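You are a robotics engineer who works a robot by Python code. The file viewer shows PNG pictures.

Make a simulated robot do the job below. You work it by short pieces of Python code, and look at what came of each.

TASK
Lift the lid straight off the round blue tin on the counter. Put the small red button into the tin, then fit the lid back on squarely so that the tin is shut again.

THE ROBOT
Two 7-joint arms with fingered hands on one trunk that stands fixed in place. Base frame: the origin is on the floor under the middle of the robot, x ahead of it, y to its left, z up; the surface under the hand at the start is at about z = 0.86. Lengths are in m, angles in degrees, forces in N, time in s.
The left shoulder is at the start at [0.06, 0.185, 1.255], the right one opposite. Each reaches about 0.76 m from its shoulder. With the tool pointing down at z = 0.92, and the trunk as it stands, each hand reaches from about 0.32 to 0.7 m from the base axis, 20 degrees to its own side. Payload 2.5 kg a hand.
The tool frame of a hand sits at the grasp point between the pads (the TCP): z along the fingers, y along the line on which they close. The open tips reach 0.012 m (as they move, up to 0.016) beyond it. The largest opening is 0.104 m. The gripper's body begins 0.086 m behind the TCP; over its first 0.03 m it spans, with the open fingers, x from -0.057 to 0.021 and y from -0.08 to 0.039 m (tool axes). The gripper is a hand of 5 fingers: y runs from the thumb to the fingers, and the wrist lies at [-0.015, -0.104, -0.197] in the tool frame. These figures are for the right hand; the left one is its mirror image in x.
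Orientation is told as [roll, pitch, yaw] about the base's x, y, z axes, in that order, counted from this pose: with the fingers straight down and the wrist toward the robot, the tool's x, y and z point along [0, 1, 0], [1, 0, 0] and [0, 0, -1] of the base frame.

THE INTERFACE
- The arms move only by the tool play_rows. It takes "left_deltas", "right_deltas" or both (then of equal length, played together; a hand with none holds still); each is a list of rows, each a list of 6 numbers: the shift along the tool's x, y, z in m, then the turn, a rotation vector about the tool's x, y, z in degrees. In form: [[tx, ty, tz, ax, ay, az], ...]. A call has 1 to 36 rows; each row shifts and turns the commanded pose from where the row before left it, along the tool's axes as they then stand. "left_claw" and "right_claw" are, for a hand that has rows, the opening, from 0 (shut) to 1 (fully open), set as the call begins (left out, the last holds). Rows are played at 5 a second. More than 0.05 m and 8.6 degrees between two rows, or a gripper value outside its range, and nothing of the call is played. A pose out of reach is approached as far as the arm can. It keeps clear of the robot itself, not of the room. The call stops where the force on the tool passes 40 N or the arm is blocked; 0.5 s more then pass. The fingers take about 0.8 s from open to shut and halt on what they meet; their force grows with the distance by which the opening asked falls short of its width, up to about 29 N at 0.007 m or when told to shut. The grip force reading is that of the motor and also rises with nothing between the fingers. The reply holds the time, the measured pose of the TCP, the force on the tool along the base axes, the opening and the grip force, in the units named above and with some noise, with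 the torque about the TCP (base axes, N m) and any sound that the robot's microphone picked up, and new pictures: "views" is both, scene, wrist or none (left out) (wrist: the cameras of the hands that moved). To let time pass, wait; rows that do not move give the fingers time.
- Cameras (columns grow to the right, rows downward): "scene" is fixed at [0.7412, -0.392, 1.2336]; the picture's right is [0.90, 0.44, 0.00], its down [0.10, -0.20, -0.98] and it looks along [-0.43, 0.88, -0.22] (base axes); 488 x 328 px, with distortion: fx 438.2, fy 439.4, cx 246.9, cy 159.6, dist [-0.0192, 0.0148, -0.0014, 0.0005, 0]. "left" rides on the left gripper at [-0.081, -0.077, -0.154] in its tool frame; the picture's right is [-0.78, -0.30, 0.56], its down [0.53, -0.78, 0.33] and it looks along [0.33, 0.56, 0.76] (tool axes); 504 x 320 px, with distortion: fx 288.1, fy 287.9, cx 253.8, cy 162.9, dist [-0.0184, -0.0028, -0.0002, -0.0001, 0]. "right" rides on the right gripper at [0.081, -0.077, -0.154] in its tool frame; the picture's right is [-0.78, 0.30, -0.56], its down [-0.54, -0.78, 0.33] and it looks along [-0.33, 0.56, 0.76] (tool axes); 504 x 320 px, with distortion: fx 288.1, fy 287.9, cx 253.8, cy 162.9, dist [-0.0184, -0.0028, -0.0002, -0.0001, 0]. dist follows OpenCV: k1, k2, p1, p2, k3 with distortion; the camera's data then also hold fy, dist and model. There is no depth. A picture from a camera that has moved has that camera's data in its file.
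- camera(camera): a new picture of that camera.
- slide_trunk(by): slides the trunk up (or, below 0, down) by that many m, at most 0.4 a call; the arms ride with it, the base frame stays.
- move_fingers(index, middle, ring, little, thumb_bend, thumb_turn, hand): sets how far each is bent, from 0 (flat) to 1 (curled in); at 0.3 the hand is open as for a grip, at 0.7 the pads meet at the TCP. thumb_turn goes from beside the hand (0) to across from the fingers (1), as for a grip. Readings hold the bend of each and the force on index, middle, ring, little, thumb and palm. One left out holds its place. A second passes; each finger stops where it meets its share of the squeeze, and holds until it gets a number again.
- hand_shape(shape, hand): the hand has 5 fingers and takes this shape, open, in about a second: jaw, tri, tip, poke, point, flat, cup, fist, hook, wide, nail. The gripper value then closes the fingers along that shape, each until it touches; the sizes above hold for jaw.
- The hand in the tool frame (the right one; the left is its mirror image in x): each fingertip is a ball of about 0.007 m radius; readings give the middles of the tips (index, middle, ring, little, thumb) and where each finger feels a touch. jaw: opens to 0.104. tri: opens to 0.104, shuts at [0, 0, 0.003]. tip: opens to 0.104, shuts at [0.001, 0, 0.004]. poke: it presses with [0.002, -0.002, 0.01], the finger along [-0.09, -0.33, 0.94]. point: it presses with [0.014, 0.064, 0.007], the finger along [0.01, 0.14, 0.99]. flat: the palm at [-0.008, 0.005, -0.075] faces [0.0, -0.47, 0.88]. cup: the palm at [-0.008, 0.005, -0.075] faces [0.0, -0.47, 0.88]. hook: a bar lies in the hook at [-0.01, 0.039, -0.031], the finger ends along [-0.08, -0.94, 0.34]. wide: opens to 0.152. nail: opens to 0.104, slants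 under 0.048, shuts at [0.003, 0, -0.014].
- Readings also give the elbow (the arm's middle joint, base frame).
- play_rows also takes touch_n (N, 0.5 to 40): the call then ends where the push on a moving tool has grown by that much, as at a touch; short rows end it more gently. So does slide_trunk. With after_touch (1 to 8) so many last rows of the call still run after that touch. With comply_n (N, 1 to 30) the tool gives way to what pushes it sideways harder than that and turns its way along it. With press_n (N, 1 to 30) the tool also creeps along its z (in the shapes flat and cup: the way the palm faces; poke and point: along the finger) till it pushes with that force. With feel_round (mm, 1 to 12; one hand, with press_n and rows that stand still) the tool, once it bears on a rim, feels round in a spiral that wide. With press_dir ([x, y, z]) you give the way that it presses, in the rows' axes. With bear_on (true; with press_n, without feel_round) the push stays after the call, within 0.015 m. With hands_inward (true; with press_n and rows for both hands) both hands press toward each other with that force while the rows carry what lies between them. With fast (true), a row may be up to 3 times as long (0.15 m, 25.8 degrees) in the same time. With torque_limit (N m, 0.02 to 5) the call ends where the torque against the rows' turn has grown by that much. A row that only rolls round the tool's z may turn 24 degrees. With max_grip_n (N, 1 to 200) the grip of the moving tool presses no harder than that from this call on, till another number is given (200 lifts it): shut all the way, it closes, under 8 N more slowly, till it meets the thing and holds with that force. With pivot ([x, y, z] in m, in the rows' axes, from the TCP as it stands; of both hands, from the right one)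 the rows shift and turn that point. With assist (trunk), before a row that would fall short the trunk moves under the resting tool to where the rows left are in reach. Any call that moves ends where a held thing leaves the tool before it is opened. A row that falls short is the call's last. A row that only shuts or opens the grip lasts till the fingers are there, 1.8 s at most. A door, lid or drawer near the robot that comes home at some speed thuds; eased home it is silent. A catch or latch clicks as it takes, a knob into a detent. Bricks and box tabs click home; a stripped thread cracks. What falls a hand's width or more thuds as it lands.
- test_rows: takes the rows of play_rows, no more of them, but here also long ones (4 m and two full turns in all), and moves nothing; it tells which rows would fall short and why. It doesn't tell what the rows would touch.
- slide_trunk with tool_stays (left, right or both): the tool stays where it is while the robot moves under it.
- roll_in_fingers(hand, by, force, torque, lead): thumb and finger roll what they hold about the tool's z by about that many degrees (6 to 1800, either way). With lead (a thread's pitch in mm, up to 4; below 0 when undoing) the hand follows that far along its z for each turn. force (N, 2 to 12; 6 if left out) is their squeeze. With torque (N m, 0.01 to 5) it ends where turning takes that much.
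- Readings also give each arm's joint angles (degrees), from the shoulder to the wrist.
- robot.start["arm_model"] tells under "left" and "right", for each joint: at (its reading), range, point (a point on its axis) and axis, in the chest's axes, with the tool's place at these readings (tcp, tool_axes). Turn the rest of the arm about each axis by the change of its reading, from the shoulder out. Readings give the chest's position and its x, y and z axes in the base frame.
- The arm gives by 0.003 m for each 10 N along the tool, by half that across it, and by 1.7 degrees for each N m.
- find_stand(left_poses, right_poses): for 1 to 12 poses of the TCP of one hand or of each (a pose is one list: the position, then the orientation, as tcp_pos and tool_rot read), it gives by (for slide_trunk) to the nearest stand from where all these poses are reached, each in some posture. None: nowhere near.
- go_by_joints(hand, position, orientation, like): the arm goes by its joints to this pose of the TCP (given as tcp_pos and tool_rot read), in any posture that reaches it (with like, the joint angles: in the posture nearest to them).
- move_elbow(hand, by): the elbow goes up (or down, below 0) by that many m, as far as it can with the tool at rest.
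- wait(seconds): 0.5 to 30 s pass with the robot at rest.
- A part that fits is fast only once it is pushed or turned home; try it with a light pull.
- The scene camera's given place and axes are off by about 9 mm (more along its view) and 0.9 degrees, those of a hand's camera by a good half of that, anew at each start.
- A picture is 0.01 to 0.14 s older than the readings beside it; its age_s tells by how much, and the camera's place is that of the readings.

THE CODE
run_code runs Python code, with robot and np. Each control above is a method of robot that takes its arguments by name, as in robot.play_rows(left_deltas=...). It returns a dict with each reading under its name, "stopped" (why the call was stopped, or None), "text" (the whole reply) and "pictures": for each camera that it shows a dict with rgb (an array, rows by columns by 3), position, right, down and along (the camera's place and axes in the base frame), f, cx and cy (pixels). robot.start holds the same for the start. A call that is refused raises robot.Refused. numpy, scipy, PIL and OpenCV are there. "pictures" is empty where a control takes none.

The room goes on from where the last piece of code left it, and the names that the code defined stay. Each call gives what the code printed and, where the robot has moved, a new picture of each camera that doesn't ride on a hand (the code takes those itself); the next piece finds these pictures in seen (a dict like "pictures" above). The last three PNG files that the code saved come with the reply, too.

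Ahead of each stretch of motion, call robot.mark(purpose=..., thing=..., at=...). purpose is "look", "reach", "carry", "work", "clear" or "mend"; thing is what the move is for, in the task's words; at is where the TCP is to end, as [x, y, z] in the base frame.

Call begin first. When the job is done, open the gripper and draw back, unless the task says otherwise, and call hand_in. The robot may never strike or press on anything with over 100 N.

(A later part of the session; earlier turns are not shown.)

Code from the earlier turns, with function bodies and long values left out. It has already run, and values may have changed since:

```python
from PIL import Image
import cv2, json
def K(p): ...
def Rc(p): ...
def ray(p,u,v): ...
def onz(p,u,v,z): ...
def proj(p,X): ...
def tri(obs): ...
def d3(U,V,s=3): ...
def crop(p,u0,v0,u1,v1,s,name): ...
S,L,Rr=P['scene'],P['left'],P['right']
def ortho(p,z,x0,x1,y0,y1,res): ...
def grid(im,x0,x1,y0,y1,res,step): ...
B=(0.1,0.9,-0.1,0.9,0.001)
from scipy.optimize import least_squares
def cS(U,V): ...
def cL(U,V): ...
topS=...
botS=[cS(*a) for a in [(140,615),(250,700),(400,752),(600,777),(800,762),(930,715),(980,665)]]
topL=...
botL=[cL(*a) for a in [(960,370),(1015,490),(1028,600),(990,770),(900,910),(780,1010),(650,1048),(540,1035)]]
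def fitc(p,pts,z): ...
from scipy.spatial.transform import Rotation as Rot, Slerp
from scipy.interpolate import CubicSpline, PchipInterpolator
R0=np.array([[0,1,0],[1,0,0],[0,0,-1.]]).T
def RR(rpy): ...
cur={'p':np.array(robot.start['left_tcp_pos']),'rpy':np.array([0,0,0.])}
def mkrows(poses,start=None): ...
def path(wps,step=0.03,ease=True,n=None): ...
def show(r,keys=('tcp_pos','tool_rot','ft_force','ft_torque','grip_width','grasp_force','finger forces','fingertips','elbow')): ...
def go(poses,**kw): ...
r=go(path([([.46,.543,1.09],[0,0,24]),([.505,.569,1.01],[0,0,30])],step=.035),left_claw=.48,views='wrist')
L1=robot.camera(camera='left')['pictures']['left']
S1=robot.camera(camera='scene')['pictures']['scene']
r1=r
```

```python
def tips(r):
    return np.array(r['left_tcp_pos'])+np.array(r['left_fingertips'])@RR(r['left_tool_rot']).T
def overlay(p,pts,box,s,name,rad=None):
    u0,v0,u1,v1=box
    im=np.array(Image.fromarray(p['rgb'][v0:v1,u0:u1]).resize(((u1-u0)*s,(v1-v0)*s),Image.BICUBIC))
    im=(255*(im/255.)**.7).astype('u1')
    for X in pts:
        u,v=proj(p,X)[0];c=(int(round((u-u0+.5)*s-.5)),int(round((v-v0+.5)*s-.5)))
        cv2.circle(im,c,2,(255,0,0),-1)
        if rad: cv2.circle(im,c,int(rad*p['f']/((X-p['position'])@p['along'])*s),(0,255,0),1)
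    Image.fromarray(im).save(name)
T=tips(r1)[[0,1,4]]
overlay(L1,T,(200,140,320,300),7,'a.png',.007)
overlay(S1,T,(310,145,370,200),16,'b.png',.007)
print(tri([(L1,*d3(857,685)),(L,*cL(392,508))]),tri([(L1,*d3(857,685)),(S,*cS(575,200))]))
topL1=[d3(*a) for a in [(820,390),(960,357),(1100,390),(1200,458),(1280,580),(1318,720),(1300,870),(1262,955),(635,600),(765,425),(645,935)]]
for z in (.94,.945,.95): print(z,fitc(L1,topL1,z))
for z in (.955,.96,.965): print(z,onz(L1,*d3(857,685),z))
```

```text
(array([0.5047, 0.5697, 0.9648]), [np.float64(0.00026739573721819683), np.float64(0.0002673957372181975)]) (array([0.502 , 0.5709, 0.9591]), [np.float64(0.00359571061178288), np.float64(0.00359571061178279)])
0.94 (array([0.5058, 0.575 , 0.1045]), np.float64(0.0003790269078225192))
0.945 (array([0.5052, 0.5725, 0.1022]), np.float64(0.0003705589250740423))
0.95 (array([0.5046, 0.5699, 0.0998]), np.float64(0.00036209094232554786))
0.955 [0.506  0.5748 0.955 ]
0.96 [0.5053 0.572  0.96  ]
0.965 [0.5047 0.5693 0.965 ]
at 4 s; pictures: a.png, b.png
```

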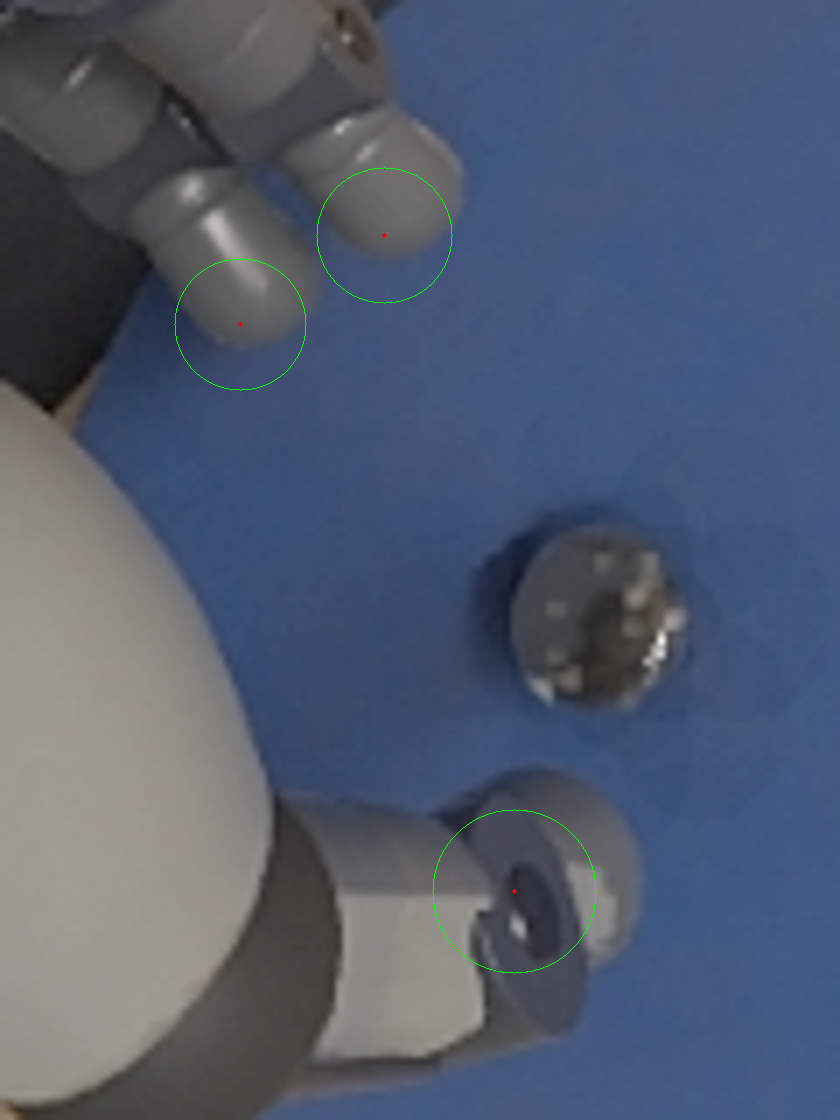

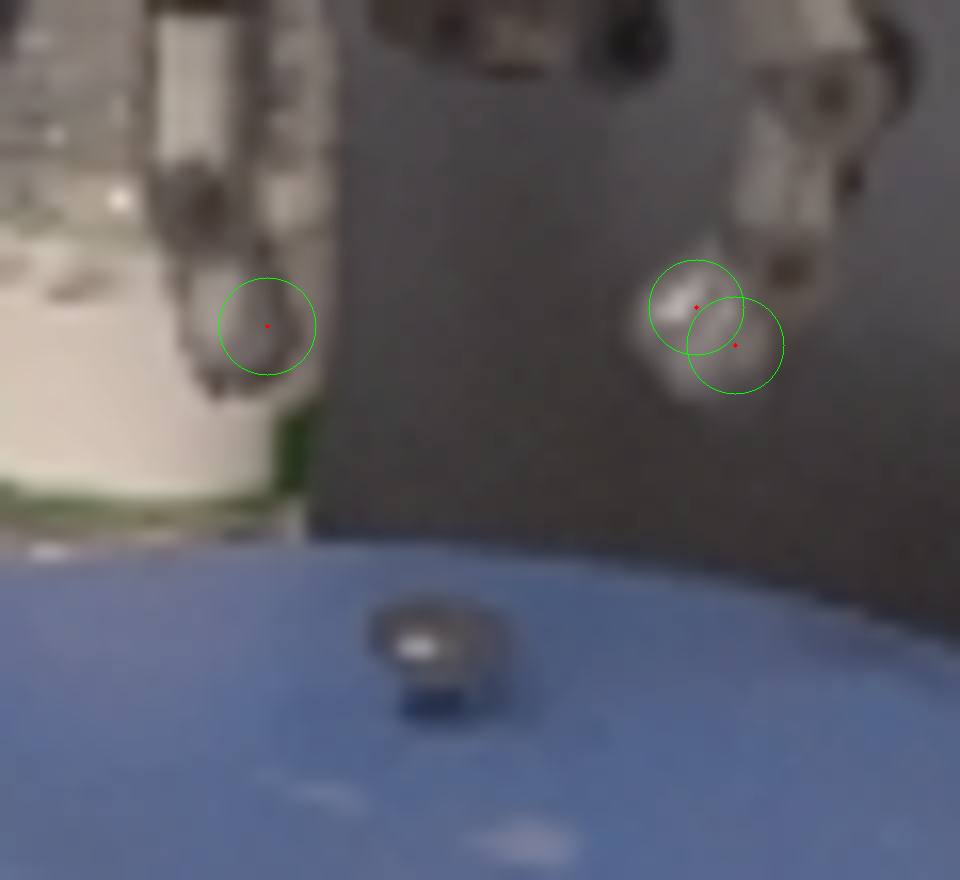

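```python
overlay(L,tips(robot.start)[[0,1,2,4]],(180,110,320,320),5,'a.png',.007)
def cA(U,V): return (200+(U+.5)/7-.5,140+(V+.5)/7-.5)
def cB(U,V): return (310+(U+.5)/16-.5,145+(V+.5)/16-.5)
def corr(p,a):
    q=dict(p);R=Rc(p);q['position']=np.array(p['position'])+R.T@a[:3]
    Rn=Rot.from_rotvec(a[3:],degrees=True).as_matrix()@R
    q['right'],q['down'],q['along']=Rn;return q
OBS={'red':[('S',S,d3(748,839)),('L',L,d3(1321,313))],
'white':[('S',S,d3(624,823)),('L',L,d3(1469,405))],
'ring':[('S',S,d3(815,766)),('L',L,d3(1120,446))],
'mug':[('S',S,d3(718,556)),('L',L,d3(969,768))],
'pad1':[('S',S,d3(886,895)),('L',L,d3(1262,153)),('R',Rr,d3(15,562))],
'pad2':[('S',S,d3(709,927)),('L',L,d3(1499,141)),('R',Rr,d3(66,818))],
'knob':[('S',S1,cB(440,640)),('L',L,cL(392,508)),('L',L1,cA(598,617))],
'm1':[('S',S1,cB(528,842)),('L',L1,d3(1077,597))],
'm2':[('S',S1,cB(330,795)),('L',L1,d3(1039,733)),('L',L,cL(594,435))]}
KN=[('L',L1,cA(393,187),T[0]),('L',L1,cA(245,278),T[1]),('L',L1,cA(548,870),T[2]),('S',S1,cB(243,342),T[2]),('S',S1,cB(712,358),T[0]),('S',S1,cB(678,325),T[1])]
def BA():
    names=list(OBS);X0=np.array([tri([(p,*uv) for c,p,uv in OBS[n]])[0] for n in names])
    def f(x):
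        A={'S':x[:6],'L':x[6:12],'R':x[12:18]};X=x[18:].reshape(-1,3);res=[]
        res+=list(x[:6]/[.005,.005,.008,.5,.5,.5])+list(x[6:12]/[.003,.003,.004,.3,.3,.3])+list(x[12:18]/[.003,.003,.004,.3,.3,.3])
        for n,Xi in zip(names,X):
            for c,p,uv in OBS[n]: res+=list((proj(corr(p,A[c]),Xi)[0]-uv)/.7)
        for c,p,uv,Xi in KN: res+=list((proj(corr(p,A[c]),Xi)[0]-uv)/(1.6 if c=='L' else .7))
        return np.array(res)
    s=least_squares(f,np.r_[np.zeros(18),X0.ravel()],x_scale='jac');x=s.x
    sd=np.sqrt(np.diag(np.linalg.inv(s.jac.T@s.jac)))
    print('cost',s.cost*2,len(s.fun)-len(x));print(x[:18].reshape(3,6))
    for i,n in enumerate(names): print(n,x[18+3*i:21+3*i],sd[18+3*i:21+3*i])
    return {'S':x[:6],'L':x[6:12],'R':x[12:18]},dict(zip(names,x[18:].reshape(-1,3))),s
A,XX,s=BA()
print(s.fun[-12:])
for z in (.94,.945,.95): print(z,fitc(corr(L1,A['L']),topL1,z),fitc(corr(L,A['L']),topL,z),fitc(corr(S,A['S']),topS,z))
print(fitc(corr(L,A['L']),botL,.86))
```

```text
cost 22.968039370264645 29
[[-0.0007 -0.0002 -0.0033 -0.1205 -0.1557  0.0778]
 [-0.0022  0.0032  0.0042  0.2441 -0.2473  0.1207]
 [-0.0029 -0.0005  0.0023 -0.0519  0.1158 -0.0028]]
red [0.433  0.2476 0.8593] [0.0017 0.0019 0.0023]
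white [0.3583 0.2311 0.8602] [0.0017 0.002  0.0026]
ring [0.4283 0.3584 0.8588] [0.0016 0.0017 0.0023]
mug [0.2955 0.4744 0.9576] [0.0012 0.0015 0.0024]
pad1 [0.5306 0.216  0.8635] [0.0018 0.002  0.0022]
pad2 [0.4584 0.1452 0.8637] [0.0018 0.0021 0.0024]
knob [0.5021 0.5734 0.9605] [0.0008 0.0013 0.0018]
m1 [0.5279 0.5218 0.9479] [0.0008 0.0012 0.0019]
m2 [0.4952 0.5297 0.9487] [0.0008 0.0011 0.0018]
[ 0.3923  0.7947  0.4085  0.8083 -1.3168 -0.7922  0.4254  0.1397  0.1316
  0.4439 -0.2867  0.0076]
0.94 (array([0.5025, 0.5762, 0.1026]), np.float64(0.0004112433235571246)) (array([0.5075, 0.5759, 0.1009]), np.float64(0.0008961202370695023)) (array([0.4957, 0.593 , 0.1057]), np.float64(0.0034846707521422747))
0.945 (array([0.5019, 0.5737, 0.1002]), np.float64(0.0004019256020179175)) (array([0.5034, 0.5729, 0.0995]), np.float64(0.0008836462674450793)) (array([0.4999, 0.5762, 0.1039]), np.float64(0.0034255148222603255))
0.95 (array([0.5014, 0.5712, 0.0979]), np.float64(0.00039260788047871246)) (array([0.4994, 0.57  , 0.0981]), np.float64(0.00087117229782062)) (array([0.5041, 0.5595, 0.1021]), np.float64(0.0033663588923783724))
(array([0.5026, 0.5732, 0.0981]), np.float64(0.00024782067964155706))
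at 4 s; pictures: a.png
```

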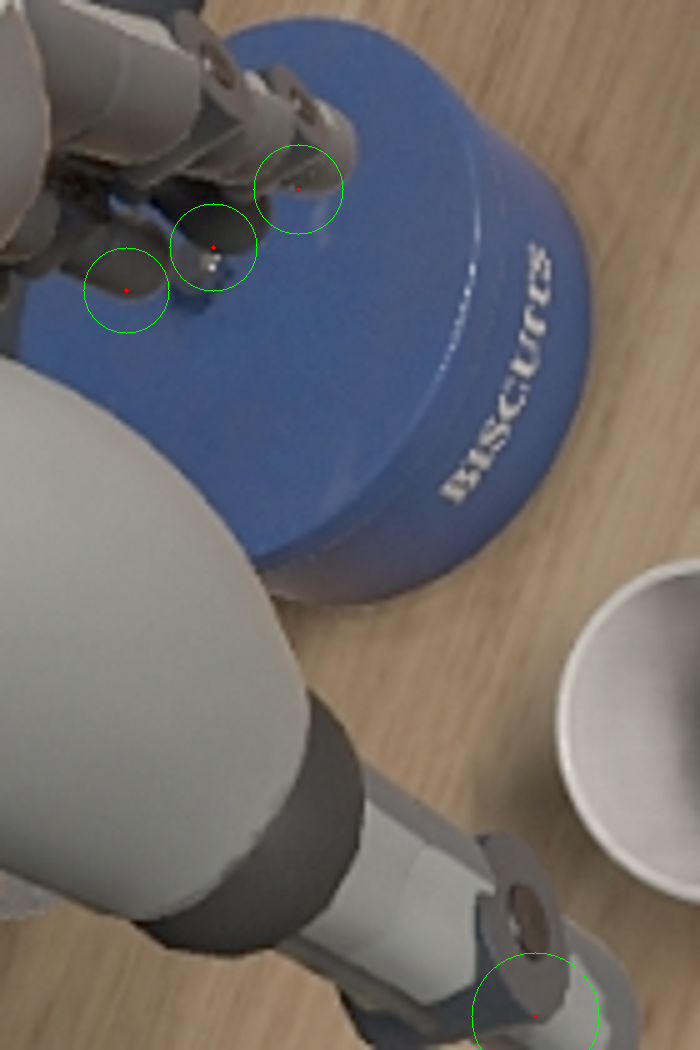

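```python
robot.mark(purpose='reach',thing='lid of the blue tin',at=[.5025,.573,.961])
r=go(path([([.5028,.5725,.99],[0,0,30]),([.5025,.573,.9615],[0,0,30])],step=.012),touch_n=3)
show(r)
L2=robot.camera(camera='left')['pictures']['left'];S2=robot.camera(camera='scene')['pictures']['scene'];r2=r
T2=tips(r2)[[0,1,4]]
overlay(corr(L2,A['L']),[*T2,XX['knob']],(200,140,320,300),7,'a.png',.007)
overlay(corr(S2,A['S']),[*T2,XX['knob']],(310,160,370,210),16,'b.png',.007)
```

```text
t 5.6 stopped None
  tcp_pos [0.4994, 0.5724, 0.9759]
  tool_rot [-0.1, 0.2, 29.9]
  ft_force [0.2, 0.6, 0.2]
  ft_torque [-0.01, 0.03, 0.01]
  grip_width 0.0493
  grasp_force 0.1
  finger forces [0.1, 0.1, 0.1, 0.0, 0.1, 0.1]
  fingertips [[-0.0093, 0.0316, 0.0044], [0.0092, 0.0316, 0.0032], [0.0251, -0.0075, -0.056], [0.0355, -0.0075, -0.0612], [0.0002, -0.033, 0.0031]]
  elbow [0.2161, 0.4, 1.3009]
  > left hand out of reach, approached as far as the arm can: row 5 (row 5: joint 1, 5 at its end (1 is at the shoulder); short by 0.01 m and 0.0 degrees)
  > left joints allow a turn about the tool's z of: [0.0, -10.0]
at 6 s; pictures: scene, a.png, b.png
```

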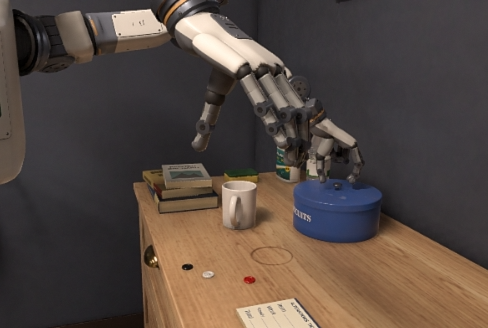

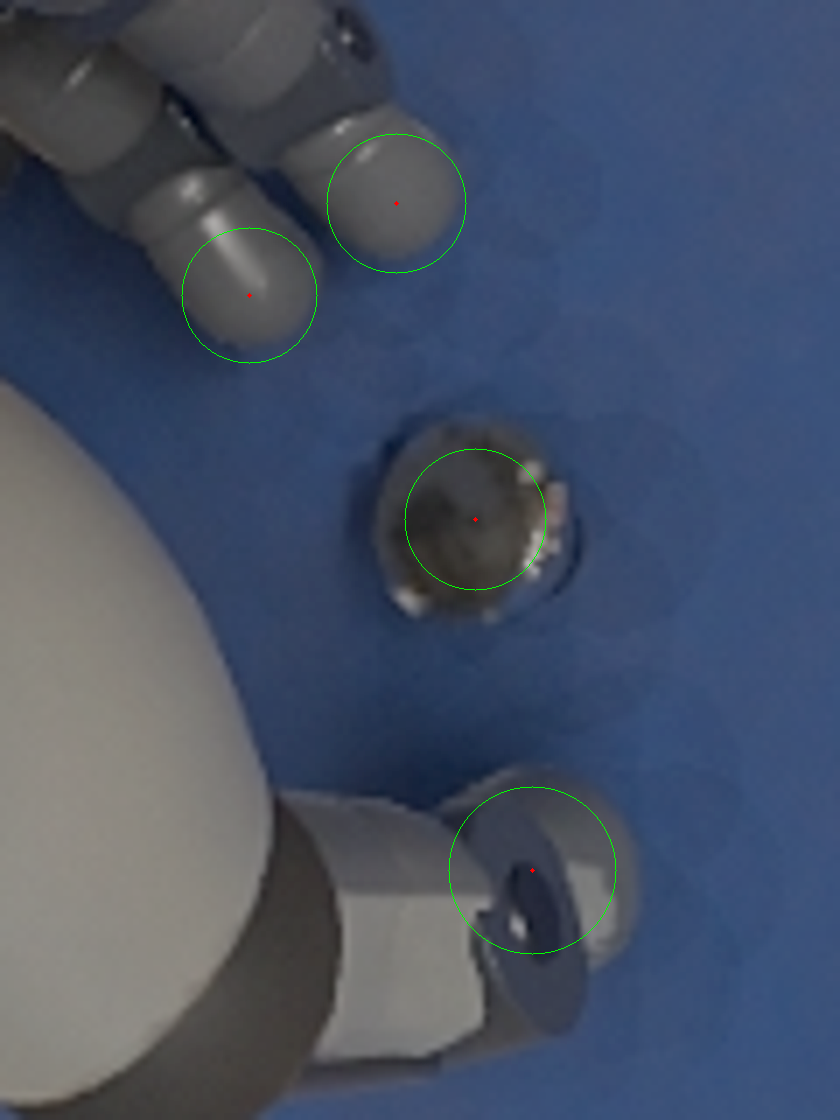

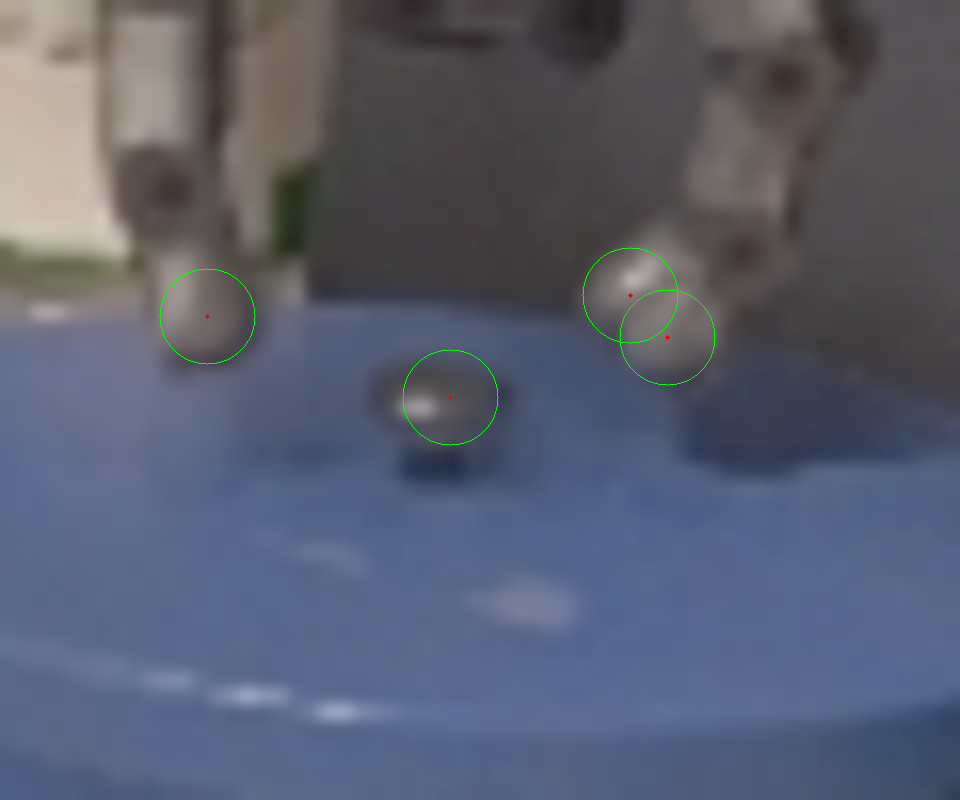

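```python
print(r2['text'])
print(r1['left_joint angles'])
M=robot.start['arm_model']['left']
q0=np.array(M['at']);PT=np.array(M['point']);AX=np.array(M['axis']);AX/=np.linalg.norm(AX,axis=1)[:,None];RG=np.array(M['range'])
def fk(q,chest):
    R=np.eye(3);t=np.zeros(3);el=None
    for i in range(7):
        if i==3: el=R@PT[3]+t+chest
        Ri=Rot.from_rotvec(AX[i]*(q[i]-q0[i]),degrees=True).as_matrix()
        t=t+R@(PT[i]-Ri@PT[i]);R=R@Ri
    return R@np.array(M['tcp'])+t+chest,R@np.array(M['tool_axes']).T,el
ch=np.array(r2['chest position']);print(fk(np.array(r2['left_joint angles']),ch))
def ik(p,rpy,chest,qi,elz):
    Rt=RR(rpy)
    def f(q):
        a,R,el=fk(q,chest);return np.r_[(a-p)*100,Rot.from_matrix(R@Rt.T).as_rotvec()*20,(el[2]-chest[2]-elz)*20]
    s=least_squares(f,qi);return s.x,s.cost
for dz in (0,-.05,-.1,-.15):
  q=np.array(r2['left_joint angles'])
  for elz in (.08,.04,0,-.04,-.08,-.12):
    q,c=ik(np.array([.5025,.573,.96]),[0,0,30],ch+[0,0,dz],q,elz);print(dz,elz,np.round(q),round(c,4))
```

```text
clock: 5.6
left_tcp_pos: [0.4994, 0.5724, 0.9759]
left_tool_rot: [-0.1, 0.2, 29.9]
left_ft_force: [0.2, 0.6, 0.2]
left_ft_torque: [-0.01, 0.03, 0.01]
left_grip_width: 0.0493
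left_grasp_force: 0.1
left_shape: tri
left_bend: [0.51, 0.51, 0.95, 0.96, 0.52, 1.0]
left_finger forces: [0.1, 0.1, 0.1, 0.0, 0.1, 0.1]
left_fingertips: [[-0.0093, 0.0316, 0.0044], [0.0092, 0.0316, 0.0032], [0.0251, -0.0075, -0.056], [0.0355, -0.0075, -0.0612], [0.0002, -0.033, 0.0031]]
left_joint angles: [-67.7, 127.4, 4.1, 50.9, 161.4, -19.8, -10.5]
left_elbow: [0.2161, 0.4, 1.3009]
left hand out of reach, approached as far as the arm can: row 5 (row 5: joint 1, 5 at its end (1 is at the shoulder); short by 0.01 m and 0.0 degrees)
right_tcp_pos: [0.5307, 0.0302, 1.1476]
right_tool_rot: [0.0, 0.0, -0.1]
right_ft_force: [0.0, -0.6, -0.4]
right_ft_torque: [0.02, 0.0, 0.0]
right_grip_width: 0.1037
right_grasp_force: 0.0
right_shape: jaw
right_bend: [0.3, 0.3, 0.3, 0.3, 0.3, 0.97]
right_finger forces: [0.0, 0.1, 0.0, 0.0, 0.0, 0.1]
right_fingertips: [[0.0051, 0.058, 0.003], [-0.0106, 0.0596, 0.0045], [-0.0279, 0.0587, -0.0005], [-0.0425, 0.0578, -0.0194], [0.0001, -0.0586, 0.0018]]
right_joint angles: [99.4, 12.0, -84.7, 82.2, -116.7, 85.7, -110.1]
right_elbow: [0.3251, -0.2203, 1.3065]
left joints allow a turn about the tool's z of: [0.0, -10.0]
trunk travel left (down, up): [-0.65, 0.29]
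chest position: [0.0006, 0.0009, 1.2585]
chest axes: [[1.0, 0.0, 0.0], [0.0, 1.0, 0.0], [0.0, 0.0, 1.0]]
[-66.7, 116.4, 32.1, 53.0, 113.6, -32.3, 13.6]
(array([0.5006, 0.5725, 0.9759]), array([[-0.4985,  0.8669, -0.0032],
       [ 0.8669,  0.4985, -0.002 ],
       [-0.0001, -0.0037, -1.    ]]), array([0.221 , 0.3995, 1.3026]))
0 0.08 [-72. 136. -13.  51. 210. -18. -41.] 0.3302
0 0.04 [-73. 136. -12.  49. 208. -20. -39.] 0.0017
0 0 [-84. 116.  47.  49. 110. -28.  13.] 0.0
0 -0.04 [-111.  112.   98.   49.   83.  -40.   15.] 0.0
0 -0.08 [-133.  117.  142.   49.   62.  -50.   10.] 0.0
0 -0.12 [-141.  129.  177.   49.   39.  -61.    0.] 0.0
-0.05 0.08 [-62. 138. -19.  53. 204. -23. -35.] 0.0071
-0.05 0.04 [-78. 155. -55.  53. 268. -41. -58.] 0.0
-0.05 0 [-89. 160. -74.  53. 290. -53. -55.] 0.0
-0.05 -0.04 [-99. 161. -91.  53. 307. -62. -49.] 0.0
-0.05 -0.08 [-111.  159. -110.   53.  325.  -70.  -41.] 0.0
-0.05 -0.12 [-125.  150. -137.   53.  354.  -76.  -24.] 0.0
-0.1 0.08 [-51. 123.   8.  55. 134. -32.   5.] 0.0
-0.1 0.04 [-62. 112.  43.  55. 101. -43.  15.] 0.0
-0.1 0 [-90. 108.  90.  55.  81. -54.  16.] 0.0
-0.1 -0.04 [-118.  112.  136.   55.   63.  -64.   12.] 0.0
-0.1 -0.08 [-130.  123.  171.   55.   41.  -74.    3.] 0.0
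-0.1 -0.12 [-126.  141.  205.   55.    9.  -82.  -14.] 0.0426
-0.15 0.08 [-47. 119.  22.  53. 116. -44.  11.] 0.0
-0.15 0.04 [-64. 111.  60.  53.  92. -55.  14.] 0.0
-0.15 0 [-93. 109. 109.  53.  72. -65.  12.] 0.0
-0.15 -0.04 [-115.  117.  152.   53.   51.  -76.    7.] 0.0
-0.15 -0.08 [-118.  138.  200.   54.    9.  -87.  -13.] 0.0036
-0.15 -0.12 [-120.  139.  201.   56.    9.  -87.  -13.] 0.3422
at 6 s; pictures: none, as the robot has not moved
```

```python
def rv(a,th):
    Kx=np.array([[0,-a[2],a[1]],[a[2],0,-a[0]],[-a[1],a[0],0]]);return np.eye(3)+np.sin(th)*Kx+(1-np.cos(th))*Kx@Kx
def fkJ(q,chest):
    R=np.eye(3);t=np.zeros(3);ax=[];pt=[]
    for i in range(7):
        ax.append(R@AX[i]);pt.append(R@PT[i]+t+chest)
        Ri=rv(AX[i],np.radians(q[i]-q0[i]));t=t+R@(PT[i]-Ri@PT[i]);R=R@Ri
    p=R@np.array(M['tcp'])+t+chest;ax=np.array(ax);pt=np.array(pt)
    return p,R@np.array(M['tool_axes']).T,np.r_[np.cross(ax,p-pt).T,ax.T],pt
def ik2(p,rpy,chest,q,it=40):
    Rt=RR(rpy);q=q.copy()
    for _ in range(it):
        a,R,J,pt=fkJ(q,chest);e=np.r_[p-a,Rot.from_matrix(Rt@R.T).as_rotvec()]
        if np.abs(e).max()<3e-4: return (q+180)%360-180,pt[3]
        dq=J.T@np.linalg.solve(J@J.T+1e-4*np.eye(6),e);q+=np.degrees(dq/max(1,np.abs(dq).max()/.5))
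    return None,None
rng=np.random.default_rng(0)
def marg(q): return np.minimum(q-RG[:,0],RG[:,1]-q).min()
keys={'knob':([.5025,.573,.96],30),'up':([.5025,.573,1.02],30),'place':([.585,.345,.88],30),'btn':([.433,.247,.86],20),'in':([.50,.57,.88],30)}
for dz in (0,-.08,-.15,-.22):
    for n,(p,y) in keys.items():
        sol=[]
        for i in range(150):
            q,el=ik2(np.array(p),[0,0,y],ch+[0,0,dz],rng.uniform(RG[:,0],RG[:,1]))
            if q is not None and marg(q)>0: sol.append((marg(q),q,el))
        for nm,ss in (('neg',[s for s in sol if s[1][0]<0]),('pos',[s for s in sol if s[1][0]>=0])):
            if ss:
                b=max(ss,key=lambda s:s[0]);print(dz,n,nm,len(ss),round(b[0]),np.round(b[1]),np.round(b[2],2))
```

```text
0 knob pos 80 47 [ 57.  66. -60.  49.  72. -45.  14.] [0.17 0.43 1.2 ]
0 up neg 23 7 [-59. 134. -12.  54.   2.  22. 158.] [0.23 0.38 1.34]
0 up pos 74 52 [ 76.  71. -79.  54.  78. -50.  16.] [0.16 0.44 1.24]
0 place pos 75 58 [ 53.  42. -62.  60.  35. -54.  58.] [0.24 0.35 1.14]
0 btn neg 4 34 [ -1.  17.  -4. 110.  -1. -75.  30.] [0.08 0.26 1.  ]
0 btn pos 46 34 [  3.  32. -17. 110.   6. -74.  47.] [0.09 0.33 1.03]
0 in pos 58 33 [ 60.  25.  84.  35. -34. -48. -43.] [0.27 0.32 1.14]
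-0.08 knob neg 25 12 [-54. 128.  -1.  54. 152. -26.  -3.] [0.21 0.4  1.26]
-0.08 knob pos 75 52 [ 78.  72. -77.  54.  77. -53.  16.] [0.16 0.44 1.16]
-0.08 up neg 17 21 [-45. 124.   8.  54. 131. -38.   6.] [0.18 0.41 1.27]
-0.08 up pos 76 52 [ 91.  71. -82.  54.  77. -62.  14.] [0.17 0.44 1.18]
-0.08 place pos 67 56 [ 74.  50. -86.  71.  50. -59.  64.] [0.24 0.38 1.13]
-0.08 btn neg 5 6 [ -60.  139.   19.  120. -147.   48.  -52.] [0.25 0.36 1.27]
-0.08 btn pos 41 23 [  8.  32. -11. 121.  11. -90.  41.] [0.11 0.32 0.95]
-0.08 in pos 75 49 [ 64.  69. -74.  51.  78. -42.  17.] [0.17 0.43 1.13]
-0.15 knob neg 25 21 [-45. 122.  13.  53. 126. -41.   8.] [0.18 0.41 1.2 ]
-0.15 knob pos 66 51 [ 94.  71. -84.  53.  77. -63.  13.] [0.17 0.43 1.12]
-0.15 up neg 22 24 [-42. 122.  24.  48. 118. -53.   7.] [0.17 0.41 1.21]
-0.15 up pos 56 46 [ 113.   67. -100.   48.   83.  -68.   10.] [0.18 0.43 1.15]
-0.15 place neg 8 4 [ -62.  140.   32.   75.  -96.   41. -108.] [0.26 0.35 1.19]
-0.15 place pos 80 51 [ 90.  52. -96.  75.  59. -63.  62.] [0.24 0.39 1.1 ]
-0.15 btn neg 9 18 [-48. 128.  26. 126.  49. -54. 106.] [0.2  0.39 1.21]
-0.15 btn pos 48 18 [ 113.   65. -129.  126. -132.   67.  -86.] [0.19 0.42 1.15]
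-0.15 in neg 22 10 [-56. 135. -14.  56.   3.  22. 158.] [0.23 0.38 1.2 ]
-0.15 in pos 70 54 [ 84.  73. -89.  56.  80. -50.  18.] [0.16 0.44 1.1 ]
-0.22 knob neg 17 24 [-42. 122.  26.  46. 117. -55.   6.] [0.18 0.41 1.14]
-0.22 knob pos 54 44 [110.  66. -92.  46.  79. -71.   9.] [0.18 0.43 1.08]
-0.22 up neg 15 20 [-46. 127.  37.  32. 116. -67.   0.] [0.2  0.39 1.15]
-0.22 up pos 64 30 [117.  58. -89.  32.  76. -78.   1.] [0.2  0.4  1.11]
-0.22 place neg 11 10 [ -56.  137.   40.   75.  -93.   52. -117.] [0.24 0.36 1.14]
-0.22 place pos 74 46 [ 102.   52. -101.   75.   67.  -69.   58.] [0.24 0.39 1.07]
-0.22 btn neg 15 17 [ -34.  126.   28.  127. -114.   59.  -87.] [0.17 0.4  1.17]
-0.22 btn pos 43 17 [ 105.   69. -103.  127. -121.   80.  -99.] [0.17 0.43 1.06]
-0.22 in neg 27 21 [-45. 120.  16.  56. 119. -41.  11.] [0.17 0.42 1.12]
-0.22 in pos 65 48 [ 77.  71. -59.  56.  68. -67.  13.] [0.17 0.44 1.02]
at 6 s; pictures: none, as the robot has not moved
```

```python
qn=np.array(r2['left_joint angles'])
def track(q,p0,y0,p1,y1,n=15):
    for t in np.linspace(0,1,n)[1:]:
        q,el=ik2(np.array(p0)*(1-t)+np.array(p1)*t,[0,0,y0*(1-t)+y1*t],ch,q)
    return q
handpts=np.array([[0,.033,.011],[0,-.033,.011],[.058,.0,-.05],[-.024,.074,-.04],[.058,.074,-.06],[-.1,-.09,-.16],[0.015,-.104,-.197]])
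wn=np.array([.67,.74]);
def evalpath(qa,qb):
    pa=fkJ(qa,ch)[0];pb=fkJ(qb,ch)[0];dev=0;zmin=9;wall=9;bot=9;tr=[]
    for t in np.linspace(0,1,21):
        p,R,J,pt=fkJ(qa*(1-t)+qb*t,ch);H=p+handpts@R.T
        u=np.clip((p-pa)@(pb-pa)/max(1e-9,(pb-pa)@(pb-pa)),0,1);dev=max(dev,np.linalg.norm(p-pa-u*(pb-pa)));zmin=min(zmin,H[:,2].min())
        wall=min(wall,(0.91-H[:,:2]@wn).min());bot=min(bot,np.linalg.norm(np.c_[H[:,:2]-[.39,.78],np.maximum(0,H[:,2]-1.07)],axis=1).min());tr.append(p)
    return dev,zmin,wall,bot,np.array(tr)
ends={}
for E in [(.5,.57,1.05),(.46,.52,1.08),(.42,.47,1.1)]:
    sol=[]
    for i in range(200):
        q,el=ik2(np.array(E),[0,0,30],ch,rng.uniform(RG[:,0],RG[:,1]))
        if q is not None and marg(q)>25 and q[1]<85: sol.append(q)
    ends[E]=sol
for Sx in [(.5,.57,1.05),(.46,.52,1.08),(.42,.47,1.1),(.38,.45,1.12)]:
    qa=track(qn,r2['left_tcp_pos'],30,Sx,30);print('S',Sx,np.round(qa))
    for E,sol in ends.items():
        ev=[(evalpath(qa,q),q) for q in sol];b=min(ev,key=lambda e:e[0][0])
        print('   E',E,np.round(b[0][:4],3),np.round(b[1]),b[0][4][10])
```

```text
S (0.5, 0.57, 1.05) [-51. 130.  -7.  57. 159. -25.  -7.]
   E (0.5, 0.57, 1.05) [0.141 1.015 0.063 0.071] [ 50.  42.  20.  57.  16. -81. -10.] [0.3918 0.6597 1.0616]
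   E (0.46, 0.52, 1.08) [0.091 1.016 0.065 0.127] [ 28.  68.  -1.  84.  51. -80.  22.] [0.3917 0.5637 1.0369]
   E (0.42, 0.47, 1.1) [0.077 0.996 0.065 0.182] [-13.  82.  28. 103.  62. -77.  40.] [0.4137 0.4681 1.0199]
S (0.46, 0.52, 1.08) [-31. 140. -25.  83. 159. -15.  -0.]
   E (0.5, 0.57, 1.05) [0.08  1.039 0.064 0.132] [ 47.  53.   1.  57.  35. -76.   1.] [0.4329 0.5992 1.0976]
   E (0.46, 0.52, 1.08) [0.048 1.048 0.129 0.213] [ 29.  59.   9.  83.  41. -87.  15.] [0.4222 0.5008 1.0627]
   E (0.42, 0.47, 1.1) [0.076 1.022 0.129 0.214] [  6.  72.  18. 103.  54. -87.  33.] [0.4035 0.4231 1.0429]
S (0.42, 0.47, 1.1) [-20. 150. -33. 103. 161.  -8.   3.]
   E (0.5, 0.57, 1.05) [0.071 1.039 0.065 0.152] [ 48.  61. -16.  57.  48. -70.   7.] [0.4343 0.564  1.1211]
   E (0.46, 0.52, 1.08) [0.016 1.069 0.129 0.214] [ 30.  75. -11.  83.  58. -74.  26.] [0.4125 0.4748 1.087 ]
   E (0.42, 0.47, 1.1) [0.103 1.041 0.193 0.249] [  6.  72.  18. 103.  54. -87.  33.] [0.3995 0.3782 1.0621]
S (0.38, 0.45, 1.12) [-10. 155. -38. 114. 160.  -7.   2.]
   E (0.5, 0.57, 1.05) [0.066 1.039 0.065 0.159] [ 51.  64. -25.  57.  54. -67.  10.] [0.4243 0.5489 1.1318]
   E (0.46, 0.52, 1.08) [0.022 1.069 0.129 0.211] [ 41.  81. -30.  84.  64. -68.  30.] [0.3881 0.4791 1.1014]
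   E (0.42, 0.47, 1.1) [0.104 1.055 0.193 0.249] [  6.  72.  18. 103.  54. -87.  33.] [0.3907 0.3592 1.0754]
at 6 s; pictures: none, as the robot has not moved
```

```python
cur['p']=np.array(r2['left_tcp_pos'])
robot.mark(purpose='mend',thing='arm posture for the lid',at=[.50,.57,1.04])
r=go(path([([.495,.567,1.01],[0,0,30]),([.45,.51,1.08],[0,0,30])],step=.035))
show(r,('tcp_pos','tool_rot','joint angles','elbow'));cur['p']=np.array(r['left_tcp_pos'])
ch=np.array(r['chest position']);qa=np.array(r['left_joint angles'])
E=(.502,.572,1.035);sol=[]
for i in range(200):
    q,el=ik2(np.array(E),[0,0,30],ch,rng.uniform(RG[:,0],RG[:,1]))
    if q is not None and marg(q)>25 and q[1]<85: sol.append(q)
sol.sort(key=lambda q:q[2])
for q in sol[::5]:
    e=evalpath(qa,q);print(np.round(q),np.round(e[:4],3),e[4][10])
```

```text
t 7.2 stopped None
  tcp_pos [0.4506, 0.5103, 1.0818]
  tool_rot [0.0, -0.2, 29.9]
  joint angles [-24.1, 136.1, -22.7, 88.2, 131.2, -16.8, 22.4]
  elbow [0.154, 0.3783, 1.4197]
  > left joints allow a turn about the tool's z of: [70.0, -10.0]
[  93.   72. -101.   54.   85.  -48.   17.] [0.177 0.962 0.062 0.055] [0.3395 0.6443 1.0213]
[ 89.  72. -94.  54.  83. -50.  16.] [0.171 0.971 0.062 0.051] [0.3454 0.6446 1.0297]
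[ 59.  68. -44.  54.  64. -60.  12.] [0.122 1.014 0.062 0.078] [0.3947 0.631  1.0719]
[ 51.  63. -25.  54.  53. -66.   9.] [0.105 1.022 0.062 0.106] [0.4151 0.6223 1.0845]
[ 49.  61. -19.  54.  49. -68.   7.] [0.101 1.023 0.062 0.115] [0.4214 0.62   1.0888]
[ 47.  52.   0.  54.  35. -73.   0.] [0.099 1.024 0.059 0.123] [0.4395 0.6177 1.1064]
[ 50.  41.  22.  54.  14. -79. -11.] [0.128 1.024 0.051 0.124] [0.4579 0.6276 1.1432]
[ 60.  29.  45.  54. -12. -79. -26.] [0.207 1.024 0.044 0.111] [0.4656 0.6574 1.2159]
[ 65.  25.  55.  54. -23. -77. -33.] [0.253 1.024 0.044 0.096] [0.4598 0.6753 1.2578]
[ 74.  21.  70.  54. -39. -72. -41.] [0.327 1.024 0.041 0.073] [0.4365 0.7036 1.3267]
[ 77.  20.  76.  55. -44. -70. -44.] [0.356 1.024 0.043 0.06 ] [0.4224 0.7142 1.3541]
[ 85.  19.  88.  54. 123.  64. 131.] [0.602 1.022 0.059 0.04 ] [0.2257 0.7053 1.5986]
[ 89.  19.  95.  54. 116.  60. 128.] [0.628 1.018 0.061 0.046] [0.1932 0.7011 1.6147]
[104.  23. 118.  54.  90.  46. 124.] [0.718 0.997 0.062 0.036] [0.0644 0.6765 1.6577]
at 7 s; pictures: scene
```

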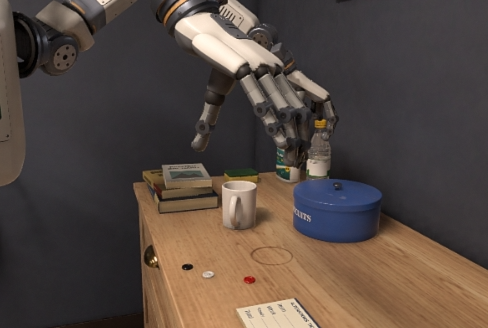

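```python
E=(.482,.548,1.06);sol=[]
for i in range(250):
    q,el=ik2(np.array(E),[0,0,30],ch,rng.uniform(RG[:,0],RG[:,1]))
    if q is not None and marg(q)>25 and q[1]<85: sol.append(q)
qb=min(sol,key=lambda q:abs(q[2]+15));e=evalpath(qa,qb);print(np.round(qb),np.round(e[:4],3))
if e[3]>.13 and e[1]>1.02:
    r=robot.go_by_joints(hand='left',position=list(E),orientation=[0,0,30],like=[float(x) for x in qb])
    show(r,('tcp_pos','tool_rot','joint angles','elbow','grip_width','ft_force'));cur['p']=np.array(E);print(r['chest position'])
    ps=path([([.502,.572,1.005],[0,0,30]),([.5025,.573,.9615],[0,0,30])],step=.02)
    print(robot.test_rows(left_deltas=mkrows(ps))['text'])
```

```text
[ 41.  67. -15.  70.  53. -73.  16.] [0.064 1.047 0.093 0.151]
t 10.0 stopped None
  tcp_pos [0.4818, 0.5477, 1.0598]
  tool_rot [-0.2, -0.2, 29.8]
  joint angles [40.3, 67.6, -15.3, 69.7, 53.5, -72.3, 16.2]
  elbow [0.1449, 0.4331, 1.1849]
  grip_width 0.0493
  ft_force [0.2, -0.8, -0.5]
[-0.0002, 0.0003, 1.2549]
every row is in reach
left fingertips at the last pose, as now bent (base frame): [[0.535, 0.581, 0.957], [0.526, 0.597, 0.957], [0.484, 0.591, 1.016], [0.478, 0.6, 1.023], [0.474, 0.557, 0.958]]
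at 10 s; pictures: scene
```

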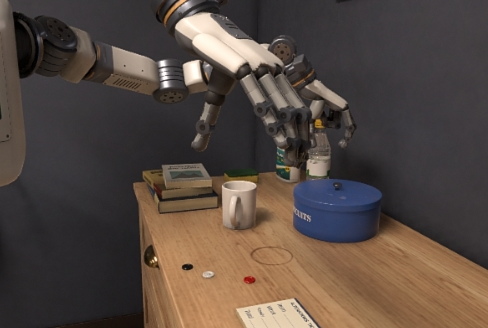

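```python
robot.mark(purpose='reach',thing='lid of the blue tin',at=[.5022,.5732,.961])
r=go(path([([.500,.571,1.01],[0,0,30]),([.5022,.5732,.972],[0,0,30])],step=.028))
show(r,('tcp_pos','joint angles'))
r=go(path([([.5022,.5732,.9605],[0,0,30])],n=3,ease=False),touch_n=2.5)
show(r,('tcp_pos','tool_rot','joint angles','ft_force','finger forces'))
L3=robot.camera(camera='left')['pictures']['left'];S3=robot.camera(camera='scene')['pictures']['scene'];r3=r
T3=tips(r3)[[0,1,4]]
overlay(corr(L3,A['L']),[*T3,XX['knob']],(200,140,320,300),7,'a.png',.007)
overlay(corr(S3,A['S']),[*T3,XX['knob']],(310,160,370,210),16,'b.png',.007)
```

```text
t 11.3 stopped None
  tcp_pos [0.5029, 0.5745, 0.9732]
  joint angles [42.7, 57.8, -18.1, 49.6, 50.1, -58.3, 5.6]
  > left joints allow a turn about the tool's z of: [20.0, -60.0]
t 12.3 stopped None
  tcp_pos [0.5011, 0.5746, 0.9605]
  tool_rot [0.1, 0.0, 29.8]
  joint angles [42.0, 56.9, -18.1, 48.4, 50.0, -56.6, 5.1]
  ft_force [-0.8, 0.5, 0.5]
  finger forces [0.3, 0.0, 0.0, 0.0, 0.7, 0.0]
  > left joints allow a turn about the tool's z of: [20.0, -60.0]
at 12 s; pictures: scene, a.png, b.png
```

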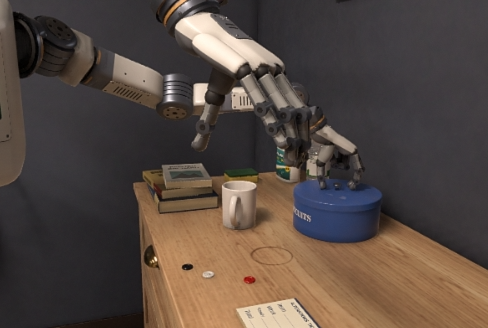

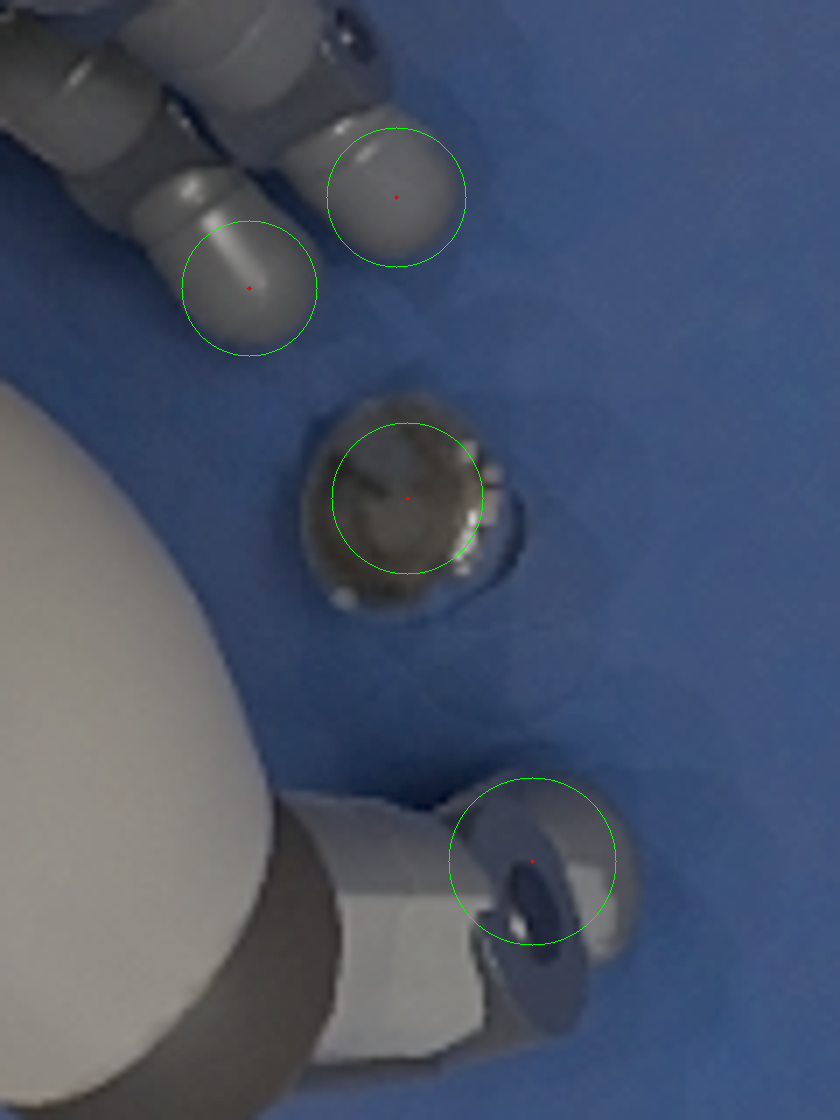

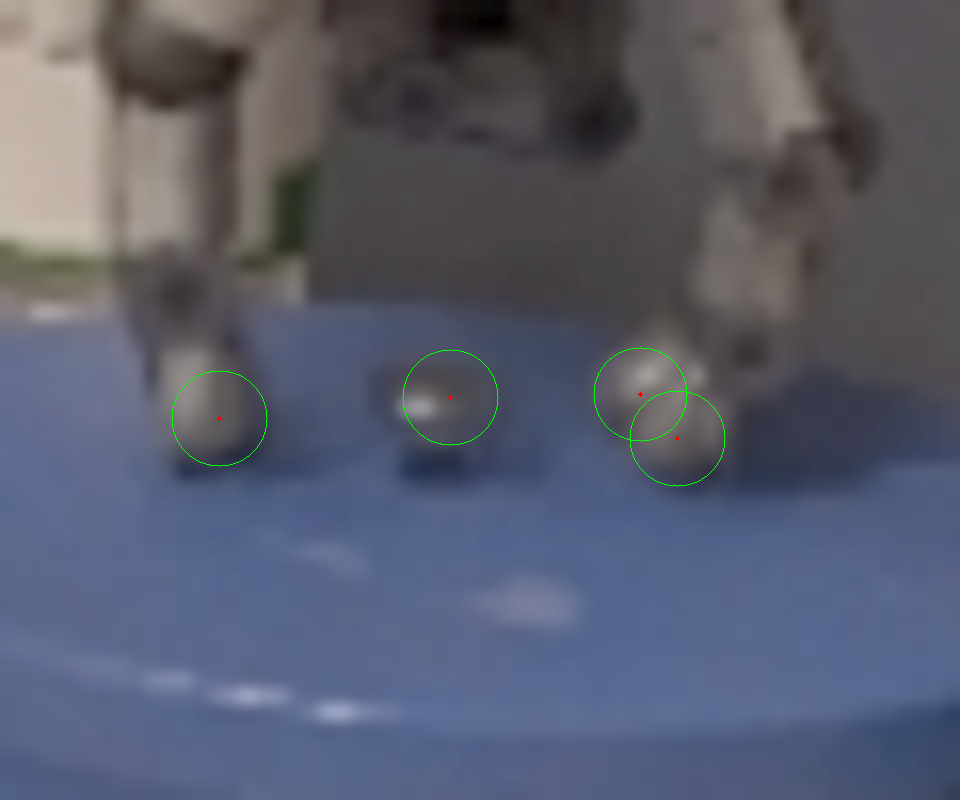

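```python
robot.mark(purpose='reach',thing='lid of the blue tin',at=[.5022,.5732,.961])
p=cur['p']+[0,0,.0008]
r=go([(p,cur['rpy'])]*4,left_claw=0,max_grip_n=16)
show(r)
L4=robot.camera(camera='left')['pictures']['left'];S4=robot.camera(camera='scene')['pictures']['scene'];r4=r
T4=tips(r4)[[0,1,4]]
overlay(corr(L4,A['L']),[XX['knob']],(200,140,320,300),7,'a.png')
overlay(corr(S4,A['S']),[XX['knob']],(280,150,400,250),9,'b.png')
```

```text
t 13.6 stopped None
  tcp_pos [0.5003, 0.5724, 0.9622]
  tool_rot [0.1, 0.2, 29.8]
  ft_force [-1.1, -0.1, 2.4]
  ft_torque [-0.03, 0.03, -0.01]
  grip_width 0.0216
  grasp_force 0.0
  finger forces [0.0, 0.1, 0.1, 0.0, 1.2, 0.0]
  fingertips [[-0.009, 0.0162, 0.0036], [0.0095, 0.0176, 0.0045], [0.0251, -0.0075, -0.056], [0.0355, -0.0075, -0.0612], [0.0, -0.0202, 0.0027]]
  elbow [0.1756, 0.4087, 1.1535]
  > left joints allow a turn about the tool's z of: [20.0, -60.0]
at 14 s; pictures: scene, a.png, b.png
```

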